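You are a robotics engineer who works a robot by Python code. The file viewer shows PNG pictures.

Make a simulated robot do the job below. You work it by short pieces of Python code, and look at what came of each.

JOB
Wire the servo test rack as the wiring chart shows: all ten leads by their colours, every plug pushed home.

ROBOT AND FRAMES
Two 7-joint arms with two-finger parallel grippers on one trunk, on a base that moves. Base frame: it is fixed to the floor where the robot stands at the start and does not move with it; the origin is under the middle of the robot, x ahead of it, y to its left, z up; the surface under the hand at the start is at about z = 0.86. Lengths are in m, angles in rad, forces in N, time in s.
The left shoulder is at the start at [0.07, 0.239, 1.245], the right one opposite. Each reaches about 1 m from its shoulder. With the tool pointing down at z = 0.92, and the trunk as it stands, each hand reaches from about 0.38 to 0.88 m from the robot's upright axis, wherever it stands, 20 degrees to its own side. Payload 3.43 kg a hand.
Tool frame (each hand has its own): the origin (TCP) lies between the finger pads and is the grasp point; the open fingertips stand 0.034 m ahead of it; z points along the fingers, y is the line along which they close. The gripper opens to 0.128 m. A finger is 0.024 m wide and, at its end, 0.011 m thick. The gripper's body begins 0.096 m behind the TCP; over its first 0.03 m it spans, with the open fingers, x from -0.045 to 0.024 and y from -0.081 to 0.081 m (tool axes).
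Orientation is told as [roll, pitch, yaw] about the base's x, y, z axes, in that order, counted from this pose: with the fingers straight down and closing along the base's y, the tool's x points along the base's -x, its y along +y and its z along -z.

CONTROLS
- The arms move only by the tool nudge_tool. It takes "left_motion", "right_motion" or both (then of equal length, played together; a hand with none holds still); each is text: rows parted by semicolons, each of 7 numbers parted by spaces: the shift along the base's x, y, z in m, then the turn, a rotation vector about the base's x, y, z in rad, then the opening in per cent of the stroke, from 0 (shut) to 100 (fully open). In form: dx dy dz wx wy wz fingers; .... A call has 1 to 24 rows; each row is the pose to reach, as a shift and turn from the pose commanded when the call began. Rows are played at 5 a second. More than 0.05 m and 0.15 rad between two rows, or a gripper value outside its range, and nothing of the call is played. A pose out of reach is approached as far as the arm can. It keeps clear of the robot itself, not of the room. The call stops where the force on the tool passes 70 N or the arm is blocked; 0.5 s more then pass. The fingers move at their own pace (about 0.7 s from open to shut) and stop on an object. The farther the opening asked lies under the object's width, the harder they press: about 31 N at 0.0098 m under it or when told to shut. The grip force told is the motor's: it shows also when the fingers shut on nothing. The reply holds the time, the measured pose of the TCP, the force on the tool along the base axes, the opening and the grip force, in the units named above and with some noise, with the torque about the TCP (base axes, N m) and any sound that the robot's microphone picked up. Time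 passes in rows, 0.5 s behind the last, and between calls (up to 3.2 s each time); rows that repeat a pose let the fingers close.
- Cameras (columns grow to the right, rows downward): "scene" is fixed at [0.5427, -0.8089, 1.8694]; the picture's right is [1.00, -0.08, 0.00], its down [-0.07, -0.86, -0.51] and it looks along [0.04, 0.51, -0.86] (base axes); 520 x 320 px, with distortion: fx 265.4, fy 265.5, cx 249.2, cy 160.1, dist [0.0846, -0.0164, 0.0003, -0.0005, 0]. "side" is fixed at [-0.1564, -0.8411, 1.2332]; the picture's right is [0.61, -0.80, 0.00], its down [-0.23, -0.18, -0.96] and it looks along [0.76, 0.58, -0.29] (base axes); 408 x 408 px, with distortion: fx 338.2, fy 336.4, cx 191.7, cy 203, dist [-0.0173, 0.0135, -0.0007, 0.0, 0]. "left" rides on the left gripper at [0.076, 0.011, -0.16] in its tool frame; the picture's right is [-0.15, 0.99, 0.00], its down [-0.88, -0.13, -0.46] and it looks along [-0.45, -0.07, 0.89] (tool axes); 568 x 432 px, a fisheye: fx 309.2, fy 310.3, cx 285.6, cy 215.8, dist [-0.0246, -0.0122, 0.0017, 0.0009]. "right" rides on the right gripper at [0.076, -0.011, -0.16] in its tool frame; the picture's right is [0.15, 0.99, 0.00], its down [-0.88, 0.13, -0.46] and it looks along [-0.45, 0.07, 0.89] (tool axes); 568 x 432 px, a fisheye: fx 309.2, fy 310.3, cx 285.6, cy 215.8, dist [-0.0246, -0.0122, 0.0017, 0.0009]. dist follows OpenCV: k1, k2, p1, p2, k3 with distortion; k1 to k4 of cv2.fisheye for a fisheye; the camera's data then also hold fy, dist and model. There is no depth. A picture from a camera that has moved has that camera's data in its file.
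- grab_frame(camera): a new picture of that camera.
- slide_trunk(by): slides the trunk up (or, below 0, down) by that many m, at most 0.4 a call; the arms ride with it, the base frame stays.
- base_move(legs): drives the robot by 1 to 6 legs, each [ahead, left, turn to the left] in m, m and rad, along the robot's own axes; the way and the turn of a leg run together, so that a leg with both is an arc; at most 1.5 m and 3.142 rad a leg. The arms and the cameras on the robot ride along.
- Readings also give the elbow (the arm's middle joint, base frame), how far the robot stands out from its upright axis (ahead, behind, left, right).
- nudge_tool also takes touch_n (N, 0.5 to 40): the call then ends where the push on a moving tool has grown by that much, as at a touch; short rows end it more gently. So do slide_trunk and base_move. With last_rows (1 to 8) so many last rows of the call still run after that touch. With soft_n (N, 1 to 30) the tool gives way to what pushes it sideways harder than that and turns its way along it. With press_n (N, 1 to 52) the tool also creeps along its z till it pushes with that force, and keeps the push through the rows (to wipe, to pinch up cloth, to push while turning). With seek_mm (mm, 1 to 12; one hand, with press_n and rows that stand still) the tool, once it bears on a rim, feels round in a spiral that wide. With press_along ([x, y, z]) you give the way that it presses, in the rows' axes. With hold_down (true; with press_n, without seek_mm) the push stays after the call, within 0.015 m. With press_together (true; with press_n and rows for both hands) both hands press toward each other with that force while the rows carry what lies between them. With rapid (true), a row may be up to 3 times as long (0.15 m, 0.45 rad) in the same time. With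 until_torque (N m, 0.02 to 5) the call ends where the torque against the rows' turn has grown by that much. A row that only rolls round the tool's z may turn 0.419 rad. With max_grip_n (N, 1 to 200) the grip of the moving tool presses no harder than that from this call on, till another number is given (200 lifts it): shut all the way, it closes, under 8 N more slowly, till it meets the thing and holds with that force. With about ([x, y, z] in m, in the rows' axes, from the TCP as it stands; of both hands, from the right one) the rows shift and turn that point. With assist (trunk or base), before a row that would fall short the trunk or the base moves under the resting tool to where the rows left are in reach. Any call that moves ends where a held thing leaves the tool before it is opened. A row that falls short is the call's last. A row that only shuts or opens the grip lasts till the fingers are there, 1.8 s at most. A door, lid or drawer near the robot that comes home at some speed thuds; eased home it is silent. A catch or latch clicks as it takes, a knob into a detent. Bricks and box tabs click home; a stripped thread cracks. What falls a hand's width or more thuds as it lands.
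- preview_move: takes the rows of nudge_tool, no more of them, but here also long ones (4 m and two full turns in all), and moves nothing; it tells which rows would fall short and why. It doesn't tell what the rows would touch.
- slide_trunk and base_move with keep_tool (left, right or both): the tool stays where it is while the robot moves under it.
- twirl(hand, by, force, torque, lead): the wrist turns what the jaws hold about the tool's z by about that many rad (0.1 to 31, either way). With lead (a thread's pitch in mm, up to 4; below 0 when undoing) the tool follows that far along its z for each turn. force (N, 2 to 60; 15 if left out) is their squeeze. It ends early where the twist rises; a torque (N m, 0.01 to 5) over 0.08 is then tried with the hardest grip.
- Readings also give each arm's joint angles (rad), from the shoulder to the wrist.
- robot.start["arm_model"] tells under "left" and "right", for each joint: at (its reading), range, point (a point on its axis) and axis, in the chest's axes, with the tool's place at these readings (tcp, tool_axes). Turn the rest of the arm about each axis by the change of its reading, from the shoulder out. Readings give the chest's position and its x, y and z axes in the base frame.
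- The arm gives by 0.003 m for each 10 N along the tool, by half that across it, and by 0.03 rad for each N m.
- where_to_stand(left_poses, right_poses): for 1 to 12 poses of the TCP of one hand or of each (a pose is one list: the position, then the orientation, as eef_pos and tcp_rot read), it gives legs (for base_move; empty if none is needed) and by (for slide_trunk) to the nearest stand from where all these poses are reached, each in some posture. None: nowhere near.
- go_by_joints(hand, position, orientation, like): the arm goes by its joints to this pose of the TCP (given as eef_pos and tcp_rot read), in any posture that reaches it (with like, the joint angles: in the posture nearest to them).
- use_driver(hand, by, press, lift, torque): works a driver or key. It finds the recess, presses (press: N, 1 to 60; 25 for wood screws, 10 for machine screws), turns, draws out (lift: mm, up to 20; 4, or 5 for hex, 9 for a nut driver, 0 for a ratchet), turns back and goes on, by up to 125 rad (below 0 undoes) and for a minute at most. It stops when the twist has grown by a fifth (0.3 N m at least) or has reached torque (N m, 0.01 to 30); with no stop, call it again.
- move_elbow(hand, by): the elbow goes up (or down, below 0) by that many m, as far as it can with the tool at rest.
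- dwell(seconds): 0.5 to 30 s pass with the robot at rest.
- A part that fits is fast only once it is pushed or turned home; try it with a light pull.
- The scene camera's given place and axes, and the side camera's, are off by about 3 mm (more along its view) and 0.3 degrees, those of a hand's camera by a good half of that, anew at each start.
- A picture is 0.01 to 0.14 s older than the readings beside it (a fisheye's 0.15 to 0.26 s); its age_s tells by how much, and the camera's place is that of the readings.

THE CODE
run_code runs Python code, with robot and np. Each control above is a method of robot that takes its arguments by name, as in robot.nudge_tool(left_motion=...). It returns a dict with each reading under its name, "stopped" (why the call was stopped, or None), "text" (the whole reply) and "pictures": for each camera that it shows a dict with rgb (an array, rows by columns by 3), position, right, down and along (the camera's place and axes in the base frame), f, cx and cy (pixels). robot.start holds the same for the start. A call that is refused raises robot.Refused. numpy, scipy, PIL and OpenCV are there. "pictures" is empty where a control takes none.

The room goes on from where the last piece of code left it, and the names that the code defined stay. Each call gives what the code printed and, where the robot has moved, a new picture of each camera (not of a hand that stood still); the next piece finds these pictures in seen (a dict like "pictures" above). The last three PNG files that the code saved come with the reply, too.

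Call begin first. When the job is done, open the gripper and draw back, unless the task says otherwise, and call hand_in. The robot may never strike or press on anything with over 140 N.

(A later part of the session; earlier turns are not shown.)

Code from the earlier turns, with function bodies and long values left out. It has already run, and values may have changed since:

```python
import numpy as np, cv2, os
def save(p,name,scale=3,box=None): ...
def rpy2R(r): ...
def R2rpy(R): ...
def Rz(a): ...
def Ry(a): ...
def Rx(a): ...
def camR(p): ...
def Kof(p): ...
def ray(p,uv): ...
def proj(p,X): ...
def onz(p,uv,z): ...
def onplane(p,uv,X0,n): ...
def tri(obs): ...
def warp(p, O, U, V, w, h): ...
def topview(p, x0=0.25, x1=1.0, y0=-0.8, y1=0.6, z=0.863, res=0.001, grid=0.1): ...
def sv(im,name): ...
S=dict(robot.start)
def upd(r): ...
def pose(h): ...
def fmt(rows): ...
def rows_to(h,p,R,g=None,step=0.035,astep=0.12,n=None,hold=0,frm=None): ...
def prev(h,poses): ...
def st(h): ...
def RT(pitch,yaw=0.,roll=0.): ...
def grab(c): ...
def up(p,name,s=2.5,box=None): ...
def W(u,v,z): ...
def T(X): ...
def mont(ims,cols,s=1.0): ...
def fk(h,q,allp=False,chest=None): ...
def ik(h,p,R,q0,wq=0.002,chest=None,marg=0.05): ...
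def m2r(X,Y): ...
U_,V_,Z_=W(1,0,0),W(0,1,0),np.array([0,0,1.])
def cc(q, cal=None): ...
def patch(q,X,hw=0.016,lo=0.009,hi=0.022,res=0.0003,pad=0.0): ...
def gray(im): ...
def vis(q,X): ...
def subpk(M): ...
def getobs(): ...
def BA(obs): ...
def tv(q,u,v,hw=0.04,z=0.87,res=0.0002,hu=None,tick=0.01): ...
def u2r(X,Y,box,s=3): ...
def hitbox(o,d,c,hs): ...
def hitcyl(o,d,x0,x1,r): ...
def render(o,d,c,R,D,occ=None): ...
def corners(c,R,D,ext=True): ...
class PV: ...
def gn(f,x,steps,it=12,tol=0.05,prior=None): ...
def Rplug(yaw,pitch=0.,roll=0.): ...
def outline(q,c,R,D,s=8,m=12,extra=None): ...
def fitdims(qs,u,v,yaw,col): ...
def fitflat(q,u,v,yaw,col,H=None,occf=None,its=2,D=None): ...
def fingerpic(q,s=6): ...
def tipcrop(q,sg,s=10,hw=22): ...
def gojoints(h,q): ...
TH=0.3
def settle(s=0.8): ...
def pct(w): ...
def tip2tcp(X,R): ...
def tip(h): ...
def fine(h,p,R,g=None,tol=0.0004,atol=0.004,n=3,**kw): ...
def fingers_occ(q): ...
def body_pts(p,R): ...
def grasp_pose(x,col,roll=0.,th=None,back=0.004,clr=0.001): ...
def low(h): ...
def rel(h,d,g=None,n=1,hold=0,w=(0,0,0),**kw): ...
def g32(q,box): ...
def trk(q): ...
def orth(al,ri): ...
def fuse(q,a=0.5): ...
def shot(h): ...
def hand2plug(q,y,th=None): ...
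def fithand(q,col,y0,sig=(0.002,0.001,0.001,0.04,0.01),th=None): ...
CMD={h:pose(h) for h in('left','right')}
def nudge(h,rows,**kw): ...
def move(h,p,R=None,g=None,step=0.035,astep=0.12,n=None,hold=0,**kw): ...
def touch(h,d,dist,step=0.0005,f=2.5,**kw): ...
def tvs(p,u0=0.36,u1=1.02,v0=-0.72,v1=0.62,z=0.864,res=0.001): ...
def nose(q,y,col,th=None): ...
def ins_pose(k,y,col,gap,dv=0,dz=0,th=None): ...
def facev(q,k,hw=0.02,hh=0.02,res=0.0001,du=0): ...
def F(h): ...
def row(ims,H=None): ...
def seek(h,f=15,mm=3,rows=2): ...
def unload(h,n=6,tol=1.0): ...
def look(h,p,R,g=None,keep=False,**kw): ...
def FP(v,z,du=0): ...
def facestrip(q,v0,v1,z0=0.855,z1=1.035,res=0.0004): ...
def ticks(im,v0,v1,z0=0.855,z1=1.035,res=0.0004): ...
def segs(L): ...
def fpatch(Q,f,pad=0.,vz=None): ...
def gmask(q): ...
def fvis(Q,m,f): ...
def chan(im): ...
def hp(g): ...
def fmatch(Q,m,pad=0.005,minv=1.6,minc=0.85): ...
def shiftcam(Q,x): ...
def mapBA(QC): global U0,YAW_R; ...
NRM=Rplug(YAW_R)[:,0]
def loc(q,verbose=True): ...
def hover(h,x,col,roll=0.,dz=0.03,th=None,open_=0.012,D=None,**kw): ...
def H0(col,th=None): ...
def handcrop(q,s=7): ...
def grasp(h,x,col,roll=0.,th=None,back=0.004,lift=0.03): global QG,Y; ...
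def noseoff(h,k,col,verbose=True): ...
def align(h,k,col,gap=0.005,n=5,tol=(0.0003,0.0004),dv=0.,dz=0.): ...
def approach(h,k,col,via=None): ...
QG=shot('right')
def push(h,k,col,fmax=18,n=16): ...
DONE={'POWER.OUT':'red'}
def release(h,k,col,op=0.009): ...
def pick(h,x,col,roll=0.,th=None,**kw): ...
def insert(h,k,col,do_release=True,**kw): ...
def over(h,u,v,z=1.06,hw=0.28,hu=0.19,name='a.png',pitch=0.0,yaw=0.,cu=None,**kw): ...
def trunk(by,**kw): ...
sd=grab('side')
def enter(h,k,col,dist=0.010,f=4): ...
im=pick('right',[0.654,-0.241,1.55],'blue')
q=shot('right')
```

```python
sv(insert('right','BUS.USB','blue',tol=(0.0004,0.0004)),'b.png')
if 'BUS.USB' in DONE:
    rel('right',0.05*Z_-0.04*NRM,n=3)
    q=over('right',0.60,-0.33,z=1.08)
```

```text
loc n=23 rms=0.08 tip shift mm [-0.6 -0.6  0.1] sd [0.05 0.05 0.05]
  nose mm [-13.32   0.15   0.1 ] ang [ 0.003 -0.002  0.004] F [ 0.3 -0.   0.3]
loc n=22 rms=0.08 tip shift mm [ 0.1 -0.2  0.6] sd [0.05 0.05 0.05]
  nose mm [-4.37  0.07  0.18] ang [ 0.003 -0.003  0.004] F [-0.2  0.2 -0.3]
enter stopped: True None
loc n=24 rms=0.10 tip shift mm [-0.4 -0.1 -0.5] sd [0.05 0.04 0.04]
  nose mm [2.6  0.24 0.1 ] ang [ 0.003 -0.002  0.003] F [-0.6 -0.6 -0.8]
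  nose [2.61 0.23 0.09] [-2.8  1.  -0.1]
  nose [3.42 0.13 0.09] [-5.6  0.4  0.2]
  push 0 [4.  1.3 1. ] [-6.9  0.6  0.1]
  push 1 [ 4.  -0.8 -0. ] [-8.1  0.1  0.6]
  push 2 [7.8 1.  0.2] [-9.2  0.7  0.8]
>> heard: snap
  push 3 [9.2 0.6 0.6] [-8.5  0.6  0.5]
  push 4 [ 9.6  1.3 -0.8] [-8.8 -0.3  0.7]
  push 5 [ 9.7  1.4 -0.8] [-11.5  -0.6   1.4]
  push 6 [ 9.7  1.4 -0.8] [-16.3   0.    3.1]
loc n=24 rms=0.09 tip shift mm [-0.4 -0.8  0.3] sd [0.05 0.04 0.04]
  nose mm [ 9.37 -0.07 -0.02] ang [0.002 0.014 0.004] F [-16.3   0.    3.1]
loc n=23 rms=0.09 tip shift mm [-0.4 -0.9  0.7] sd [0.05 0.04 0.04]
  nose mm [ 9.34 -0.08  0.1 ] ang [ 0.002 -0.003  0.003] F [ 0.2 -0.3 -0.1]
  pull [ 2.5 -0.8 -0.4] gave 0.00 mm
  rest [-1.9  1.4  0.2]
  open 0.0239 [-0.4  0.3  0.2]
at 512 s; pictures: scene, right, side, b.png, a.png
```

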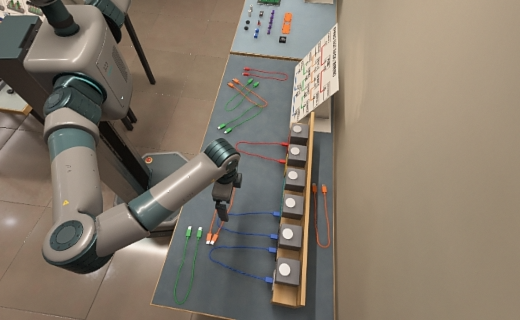

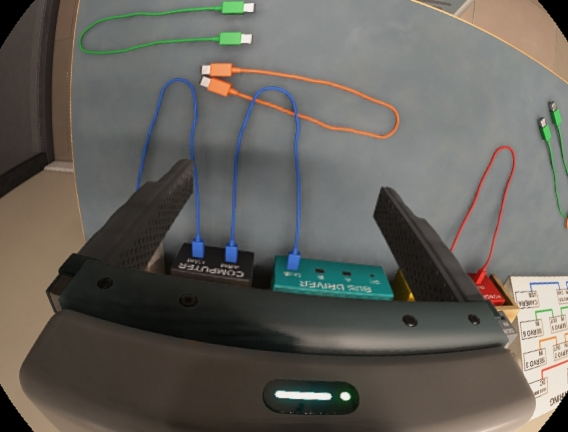

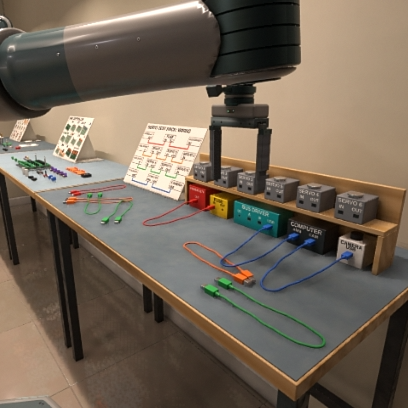

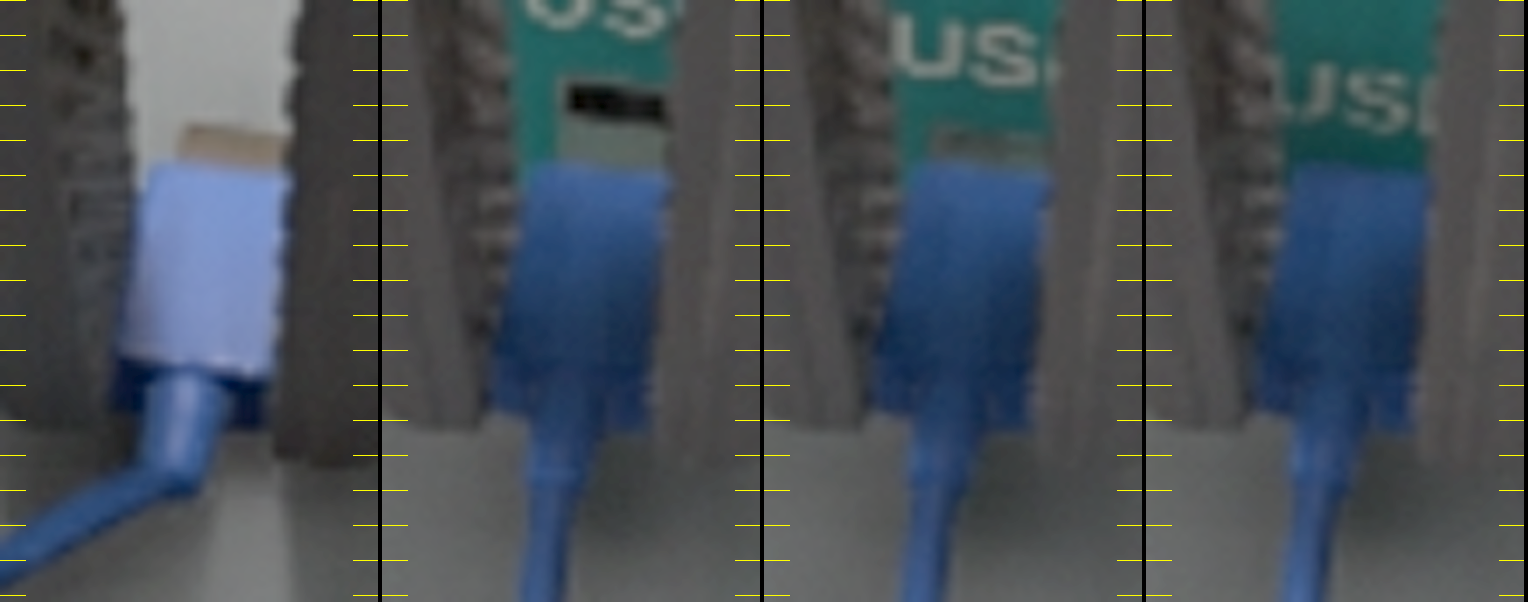

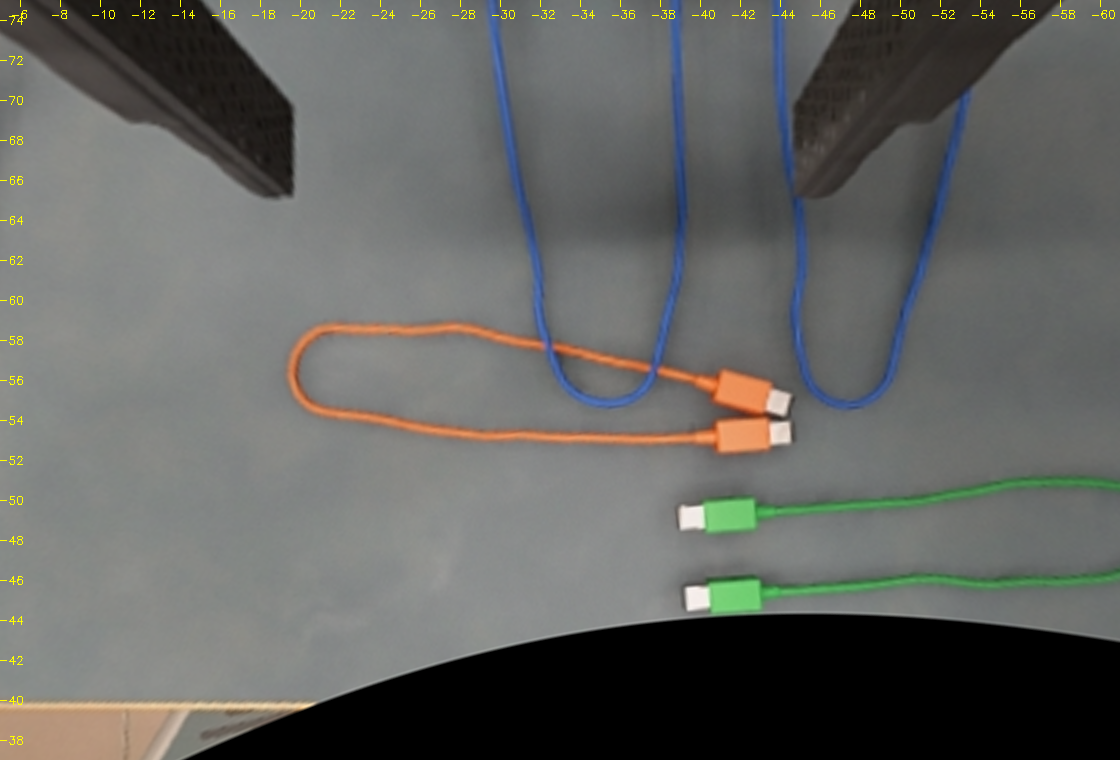

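```python
def drive(u,v,head=0.0,**kw):
    x,y,th=S['robot x, y, heading']; tgt=W(u,v,0); d=Rz(-th)@(tgt-np.array([x,y,0]))
    r=upd(robot.base_move(legs=[[float(d[0]),float(d[1]),float(head-th)]],**kw))
    if r['stopped']: print('STOPPED',r['stopped'])
    settle(0.5)
    for h in CMD: CMD[h]=pose(h)
    x,y,th=S['robot x, y, heading']; print('base uv',T([x,y,0])[:2],'heading',th); return r
move('right',W(0.56,-0.1,1.15),RT(0.1,0.0))
move('left',W(0.30,0.58,1.25),RT(0.0,0.3))
drive(0.0,0.42); st('right'); st('left')
q=look('right',W(0.61,0.37,1.03),RT(0.0,0.0))
sv(tv(q,0.585,0.35,0.24,z=0.866,res=0.0003,hu=0.17,tick=0.02),'a.png')
```

```text
base uv [-0.0022  0.4218] heading 0.004
right pos [0.6214, 0.1794, 1.151] rot [-0.002, -0.1, -0.25] F [0.2, -0.1, -0.2] T [-0.01, -0.01, -0.02] w 0.1277 gf 0.0 q [2.03, 0.831, -1.772, 2.105, 1.805, -1.532, 1.491] elb [0.4548, -0.1265, 1.3865]
left pos [0.5321, 0.899, 1.2506] rot [0.001, -0.001, 0.06] F [0.3, 0.9, 0.1] T [-0.03, -0.02, -0.02] w 0.1279 gf 0.0 q [2.227, 1.34, -1.66, 1.936, -1.215, 2.021, -2.414] elb [0.2748, 1.0567, 1.3323]
at 523 s; pictures: scene, right, left, side, a.png
```

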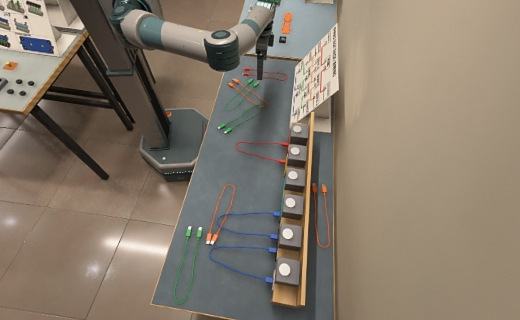

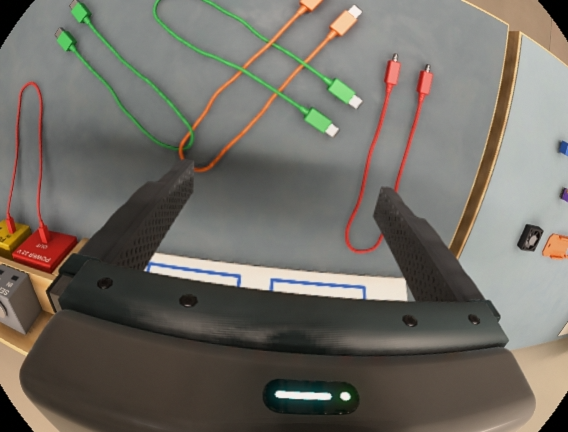

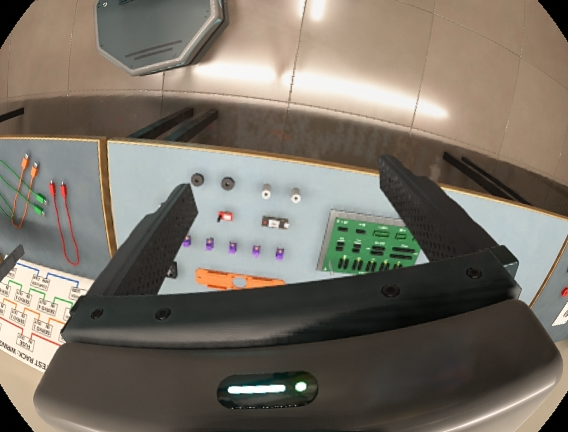

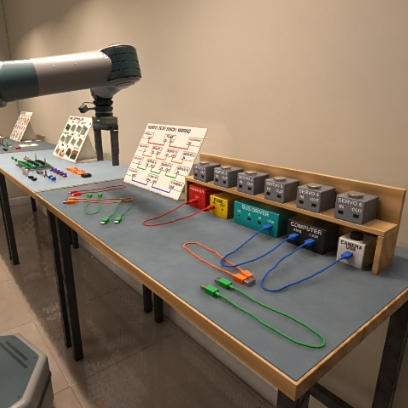

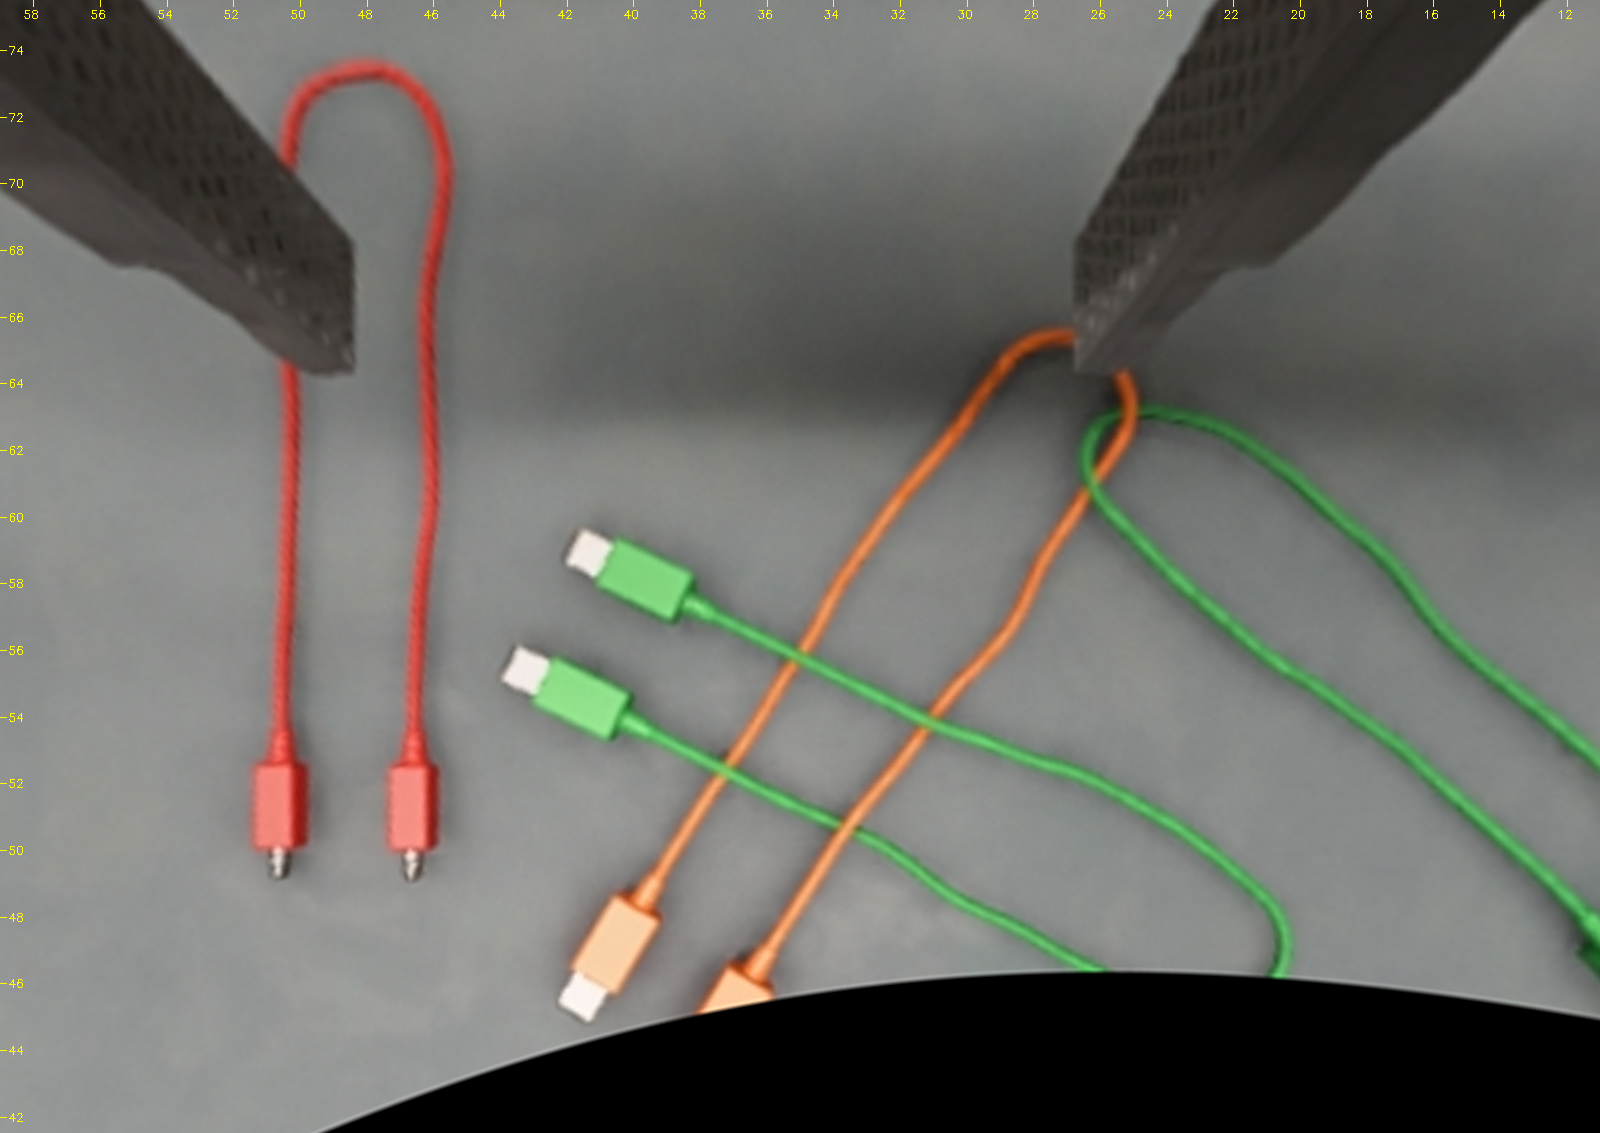

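```python
x=[0.513,0.466,3.12]
p,R=grasp_pose(x,'red'); print(prev('right',[(W(0.54,0.44,1.03),RT(0.15,1.6)),(p+[0,0,0.1],R),(p,R),(W(0.55,0.47,1.15),RT(0.3,2.6)),(W(0.58,0.47,1.30),RT(0.4,1.5))]))
move('right',W(0.54,0.44,1.03),RT(0.15,1.6),g=pct(0.024)); move('right',p+[0,0,0.1],R); st('right')
im=pick('right',x,'red'); st('right'); sv(im,'b.png')
```

```text
every row is in reach
right pos [0.6238, 0.3239, 0.9973] rot [0.001, -0.304, 2.88] F [0.1, 0.4, 0.2] T [0.0, 0.02, 0.02] w 0.0243 gf 0.1 q [1.576, 0.504, -1.662, 1.791, 1.855, -1.492, -1.616] elb [0.5608, -0.0092, 1.2549]
plug [0.5123 0.4668 3.1334] rms 3.6 shift [-0.0007  0.0008  0.0134]
plug [0.5118 0.466  3.1329] rms 3.2 shift [-0.0006 -0.0008 -0.0005]
touch: True low 0.8599
width 0.0108 F [0.3 0.2 0.2] low 0.8601
on table [ 0.0035 -0.0001  0.0015 -0.      0.0037] rms 4.7
right pos [0.6223, 0.3256, 0.9258] rot [0.002, -0.303, 2.888] F [-0.4, 0.5, -0.5] T [0.01, -0.01, 0.0] w 0.0108 gf 31.1 q [1.487, 0.489, -1.71, 1.765, 1.765, -1.428, -1.644] elb [0.5648, -0.0012, 1.2113]
at 541 s; pictures: scene, right, side, b.png
```

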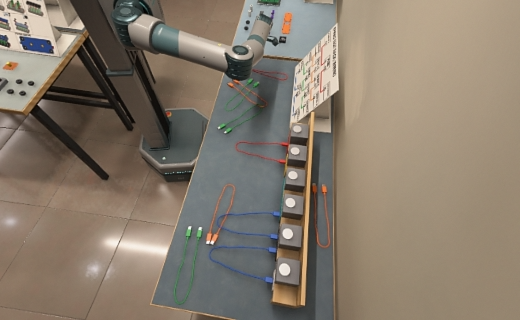

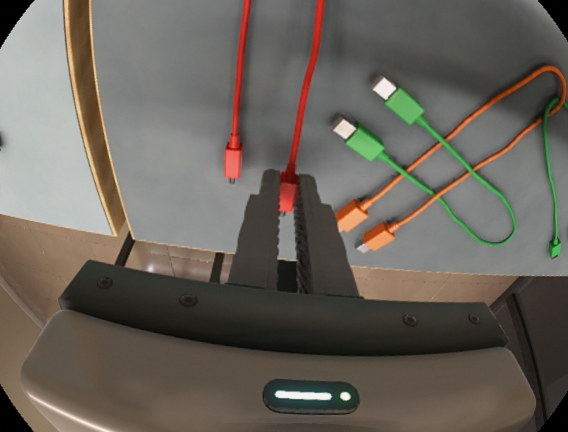

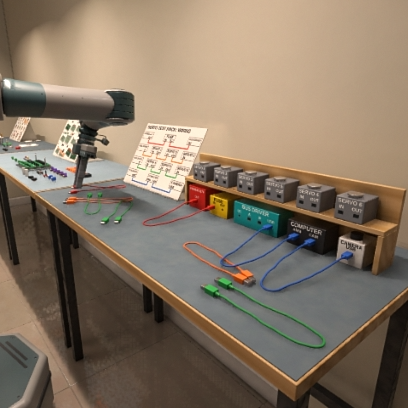

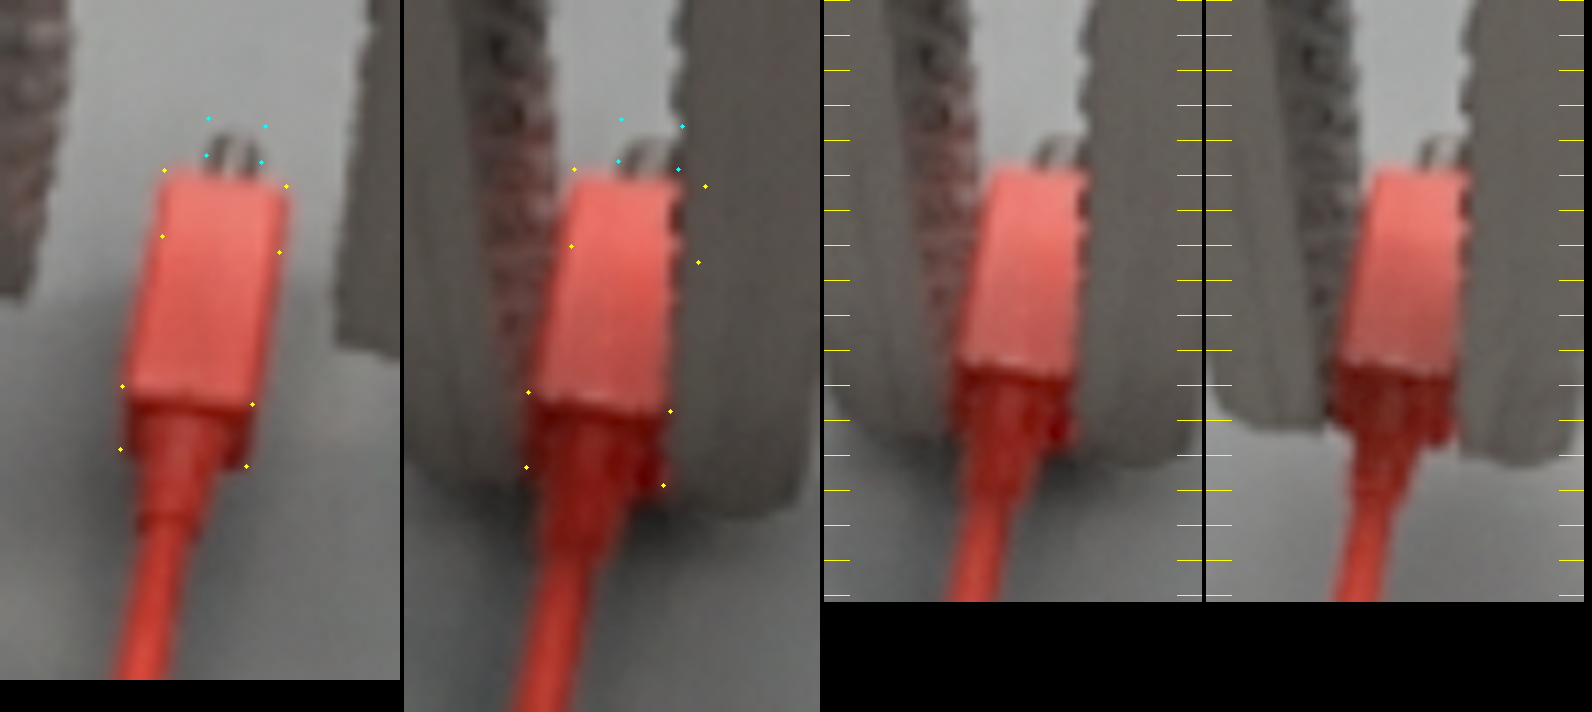

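```python
move('right',W(0.55,0.48,1.12),RT(0.3,3.0),step=0.012)
move('right',W(0.57,0.49,1.30),RT(0.4,2.6),step=0.008,hold=1)
trunk(0.06); settle(0.5); trunk(0.07); settle(1.0); z=CMD['right'][0][2]
move('right',W(0.56,0.46,z),RT(0.4,1.3),step=0.008,astep=0.06)
move('right',W(0.56,0.38,z),RT(0.5,0.0),step=0.008,astep=0.06,hold=2); settle(1.0); st('right')
sd1=grab('side')
drive(0.0,0.0); settle(2.0); st('right')
sd=grab('side'); sc=grab('scene')
sv(row([cv2.resize(s['rgb'][0:300,40:300],None,fx=3.3,fy=3.3,interpolation=cv2.INTER_CUBIC) for s in(sd1,sd)]),'a.png')
```

```text
right pos [0.6345, 0.2342, 1.4283] rot [-0.008, -0.496, -0.24] F [0.3, -0.2, -0.4] T [-0.02, 0.01, -0.01] w 0.0108 gf 31.3 q [2.569, 0.593, -2.037, 2.101, 1.841, -1.353, 1.578] elb [0.3872, -0.0456, 1.6835]
base uv [-0.0032 -0.0035] heading -0.004
right pos [0.5331, -0.1764, 1.4292] rot [-0.004, -0.504, -0.244] F [0.2, 0.0, -0.5] T [0.0, 0.01, -0.01] w 0.0108 gf 30.9 q [2.571, 0.595, -2.037, 2.105, 1.836, -1.349, 1.585] elb [0.2824, -0.4565, 1.6842]
at 576 s; pictures: scene, right, left, side, a.png
```

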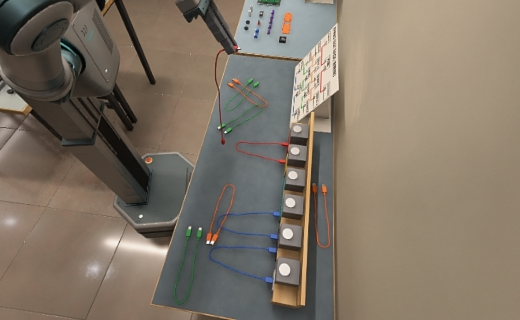

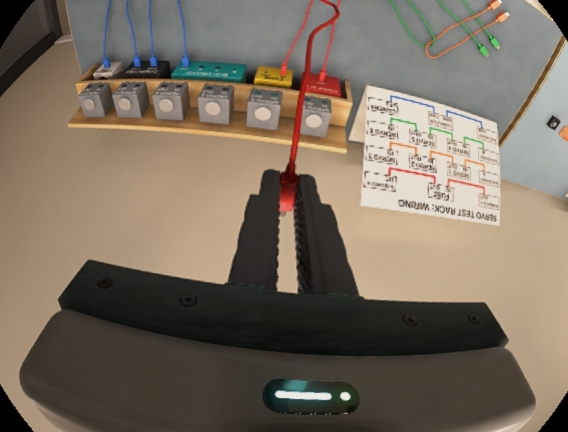

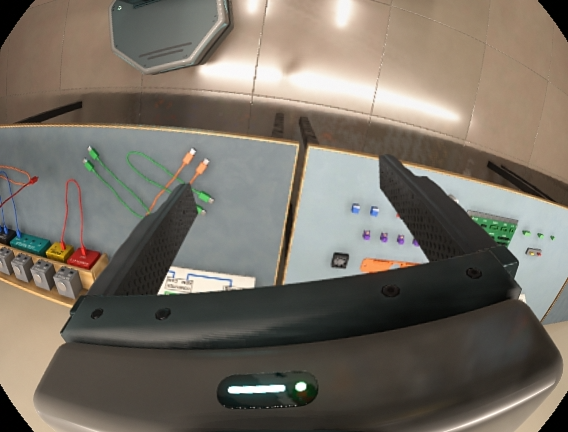

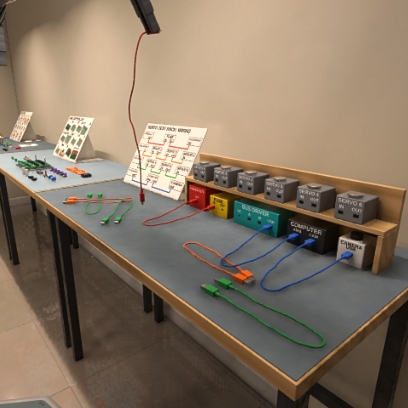

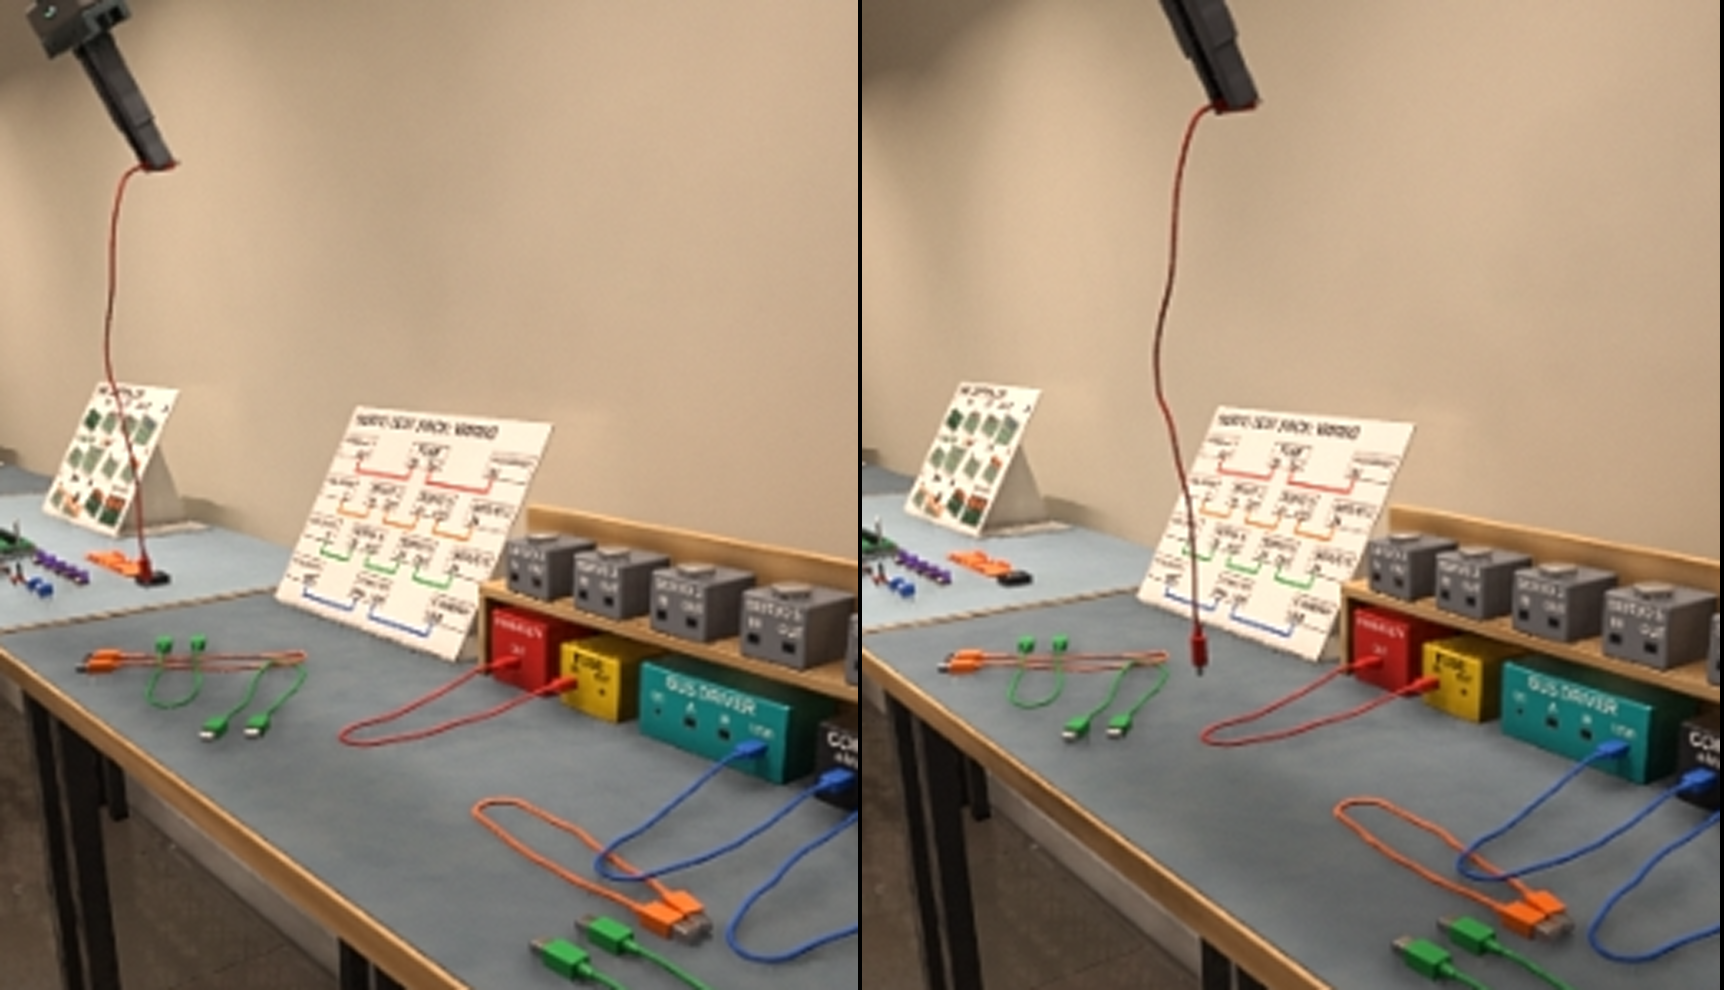

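```python
X,e=tri([(sd,(141.7,196.5)),(sc,(222,141))]); X=T(X); p=T(CMD['right'][0]); print(X,e,'offset',X-p)
def laydown(h,X,uv,dirv,drag=0.15,R=None):
    # X: hanging plug centre (table frame); uv: where its nose should touch
    p=T(CMD[h][0]); R=CMD[h][1] if R is None else R
    move(h,W(p[0]+uv[0]-X[0],p[1]+uv[1]-X[1],p[2]),R,step=0.006,hold=2); settle(1.5)
    dz=X[2]-0.024-0.86; trunk(-dz)
    d=np.array(dirv,float); d/=np.linalg.norm(d); p=T(CMD[h][0])
    move(h,W(p[0]+d[0]*0.05,p[1]+d[1]*0.05,p[2]-0.015),R,step=0.008)
    move(h,W(p[0]+d[0]*drag,p[1]+d[1]*drag,p[2]-0.05),R,step=0.008,hold=2); settle(0.5)
    return dz
dz=laydown('right',X,(0.45,-0.02),(0.7,-0.6),drag=0.16)
sd1=grab('side'); trunk(-(0.13-dz))
move('right',W(0.69,-0.17,1.12),RT(0.3,0.0),step=0.01,hold=2); settle(0.8); st('right')
sd=grab('side')
sv(row([cv2.resize(s['rgb'][120:300,80:300],None,fx=4,fy=4,interpolation=cv2.INTER_CUBIC) for s in(sd1,sd)]),'b.png')
```

```text
[ 0.5089 -0.0584  0.9735] [0.0008513951169963493, 0.000851395116996175] offset [-0.051  -0.0154 -0.4557]
right pos [0.6282, -0.331, 1.1179] rot [-0.002, -0.304, -0.245] F [1.0, 0.6, -0.5] T [0.01, -0.01, 0.03] w 0.0108 gf 31.2 q [2.204, 0.867, -2.187, 1.909, 1.62, -1.229, 1.208] elb [0.3177, -0.551, 1.4094]
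at 597 s; pictures: scene, right, left, side, b.png
```

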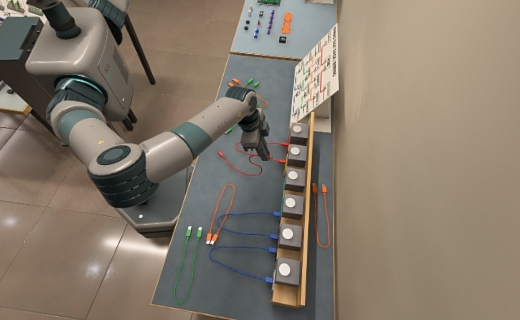

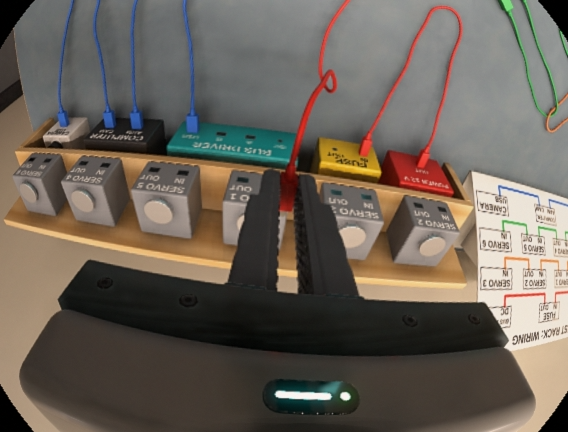

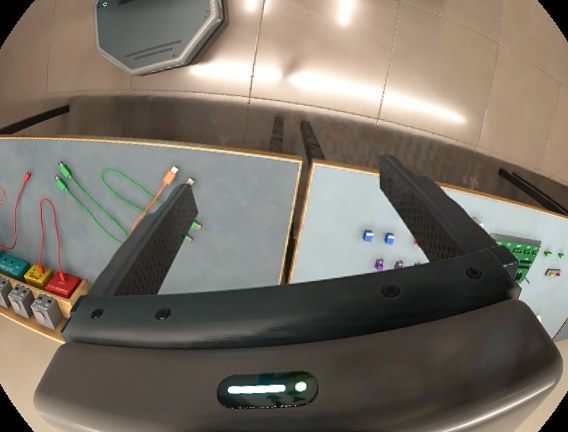

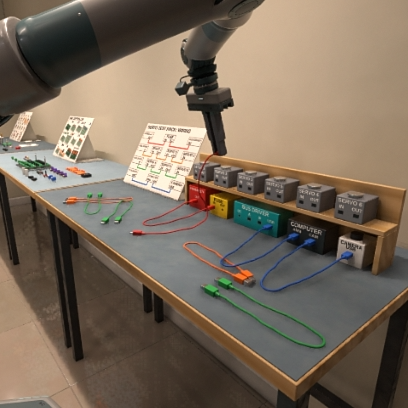

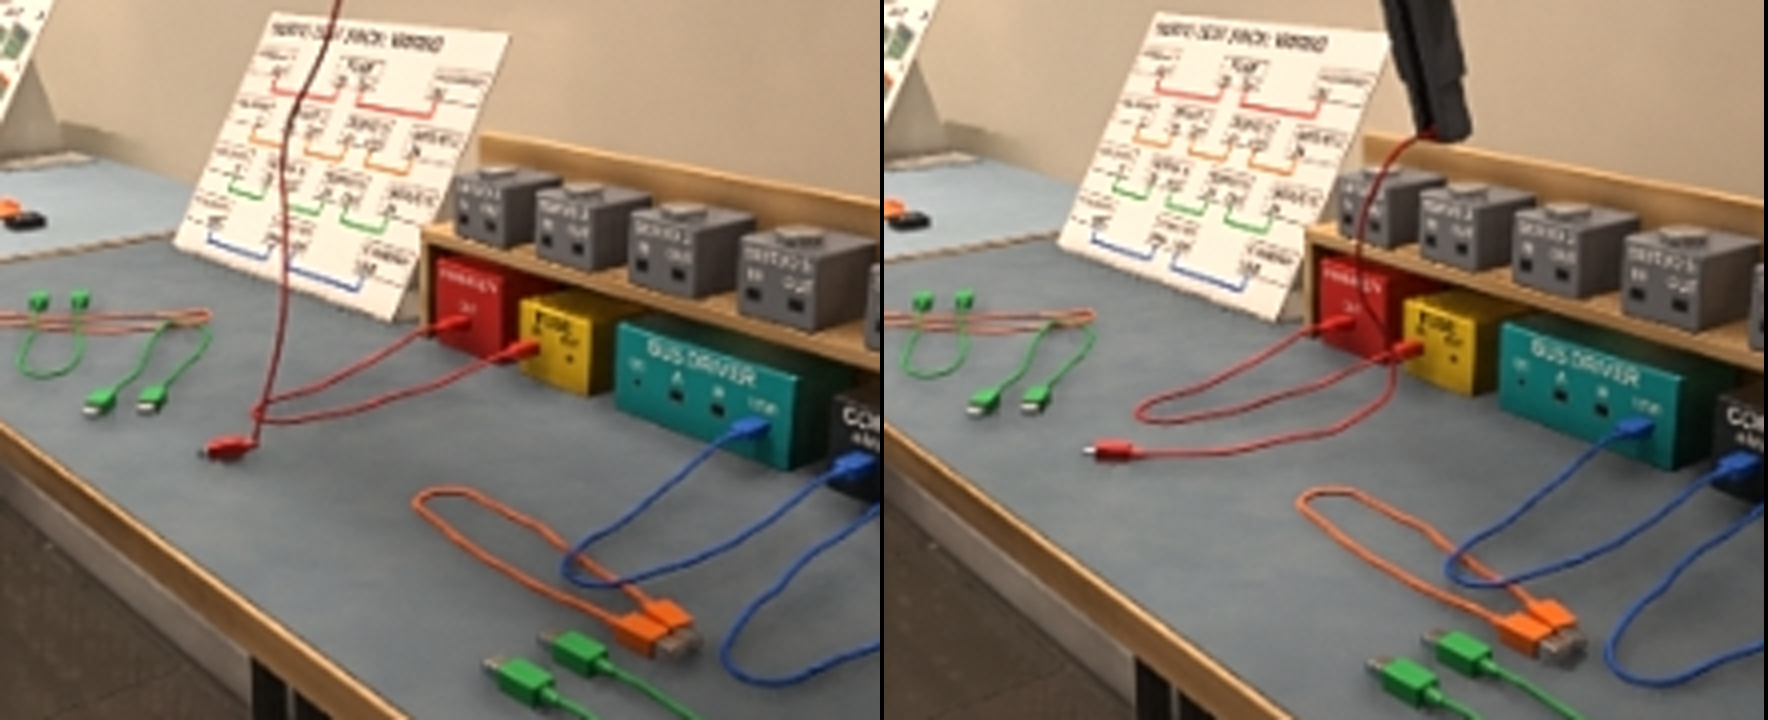

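```python
move('right',W(0.68,-0.20,1.0),RT(0.3,0.0),step=0.012)
approach('right','BUS.DC','red'); settle(); q=shot('right'); st('right')
sv(row([handcrop(QG),handcrop(q),tv(q,0.68,-0.15,0.2,z=0.866,res=0.0005,hu=0.14,tick=0.02)]),'a.png')
```

```text
right pos [0.6698, -0.3495, 0.9197] rot [-0.003, -0.3, -0.243] F [-0.3, 0.3, 0.3] T [-0.01, 0.0, 0.01] w 0.0108 gf 31.2 q [1.756, 0.843, -2.129, 1.749, 1.304, -1.023, 1.257] elb [0.3754, -0.5447, 1.2887]
at 604 s; pictures: scene, right, side, a.png
```

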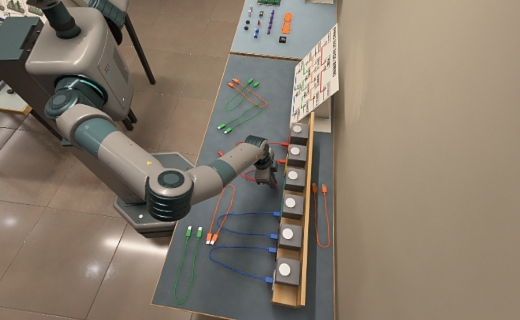

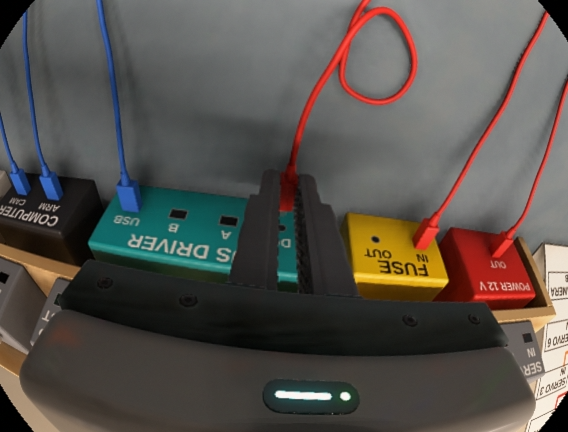

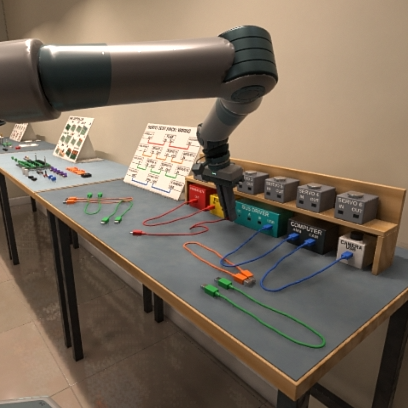

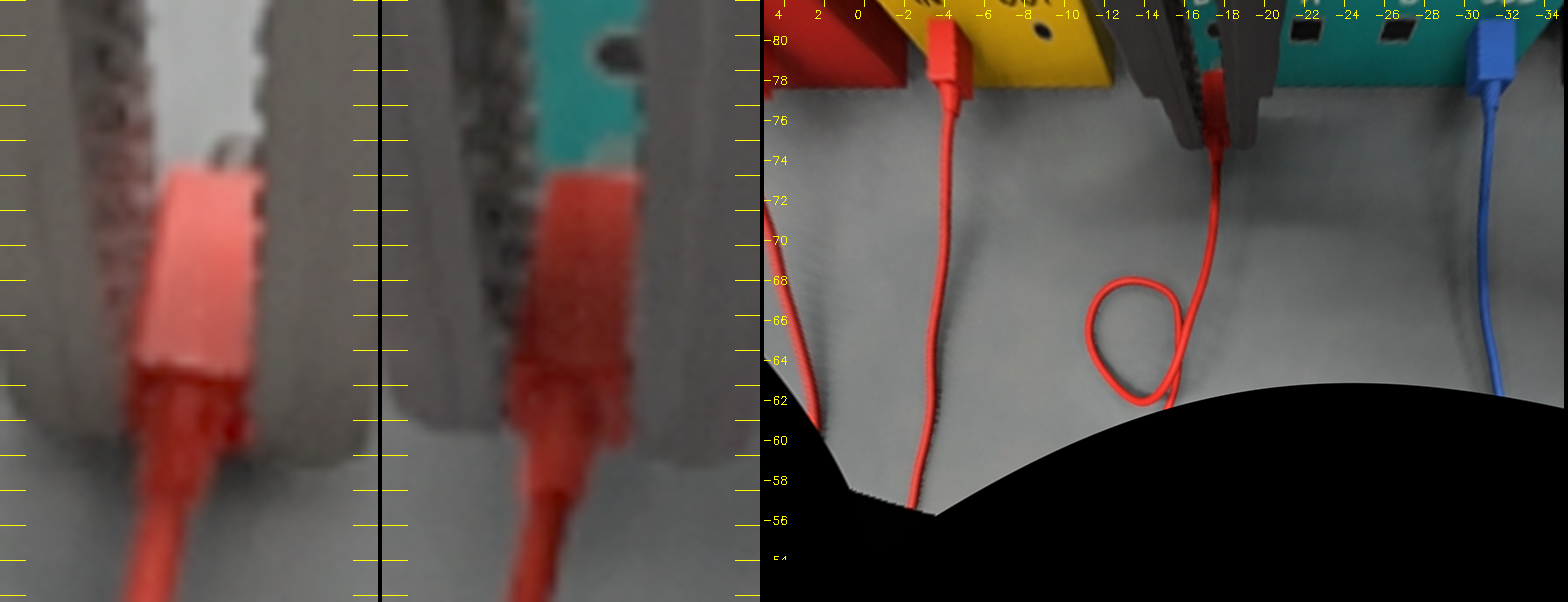

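```python
sv(insert('right','BUS.DC','red',tol=(0.0004,0.0004)),'b.png')
if 'BUS.DC' in DONE:
    rel('right',0.05*Z_-0.04*NRM,n=3)
    q=over('right',0.57,-0.1,z=1.06,hw=0.24,hu=0.18)
```

```text
loc n=23 rms=0.07 tip shift mm [ 0.1 -0.4  0.6] sd [0.06 0.04 0.06]
  nose mm [-12.13  -1.08   0.01] ang [-0.003 -0.001 -0.002] F [-0.2 -0.   0. ]
loc n=23 rms=0.06 tip shift mm [-0.6 -0.3 -0.6] sd [0.05 0.04 0.05]
  nose mm [-5.2  -0.09 -0.53] ang [-0.003 -0.002 -0.002] F [-0.1 -0.2 -0.5]
loc n=23 rms=0.06 tip shift mm [-0.6 -0.3 -0.5] sd [0.05 0.04 0.05]
  nose mm [-5.18 -0.17 -0.44] ang [-0.003 -0.002 -0.002] F [-0.1  0.2  0.2]
loc n=24 rms=0.07 tip shift mm [ 0.5 -0.5  0.2] sd [0.05 0.04 0.05]
  nose mm [-4.28  0.52  0.87] ang [-0.002 -0.002 -0.002] F [ 0.1  0.3 -0.2]
loc n=23 rms=0.07 tip shift mm [-1.3  0.6 -0.2] sd [0.05 0.04 0.05]
  nose mm [-5.27 -0.05 -0.1 ] ang [-0.003 -0.001 -0.002] F [-0.   0.1 -0.1]
enter stopped: False None
loc n=23 rms=0.07 tip shift mm [-0.  -0.3 -0.2] sd [0.05 0.04 0.04]
  nose mm [3.16 0.11 0.08] ang [-0.003  0.002 -0.002] F [-3.5  0.2  0.8]
  push 0 [4.3 1.1 0.6] [-5.   0.3  2.8]
  push 1 [6.  1.4 0.2] [-6.3  0.9  2.6]
  push 2 [ 5.3  0.9 -0.2] [-8.6  2.2  2.1]
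  push 3 [6.  0.5 0.2] [-10.4   1.    3.6]
>> heard: snap
  push 4 [ 9.   0.5 -0.1] [-8.1  0.3  3.4]
  push 5 [10.5  0.6 -0.1] [-8.8  0.4  3.9]
  push 6 [10.5  0.5 -0.2] [-11.7   0.5   3.5]
  push 7 [10.5  0.5 -0.2] [-16.9  -0.4   4.3]
loc n=26 rms=0.09 tip shift mm [-0.2 -0.5  0.4] sd [0.05 0.03 0.04]
  nose mm [10.13  0.09 -0.1 ] ang [-0.003  0.014  0.   ] F [-16.9  -0.4   4.3]
loc n=26 rms=0.09 tip shift mm [-0.5 -0.5  0. ] sd [0.05 0.03 0.04]
  nose mm [10.13  0.08 -0.01] ang [-0.004 -0.    -0.004] F [ 0.5 -2.6  0.2]
  pull [ 2.6 -3.  -0.1] gave 0.01 mm
  rest [-3.2 -2.6  0.1]
  open 0.0212 [ 0.1 -0.3 -0. ]
at 639 s; pictures: scene, right, side, b.png, a.png
```

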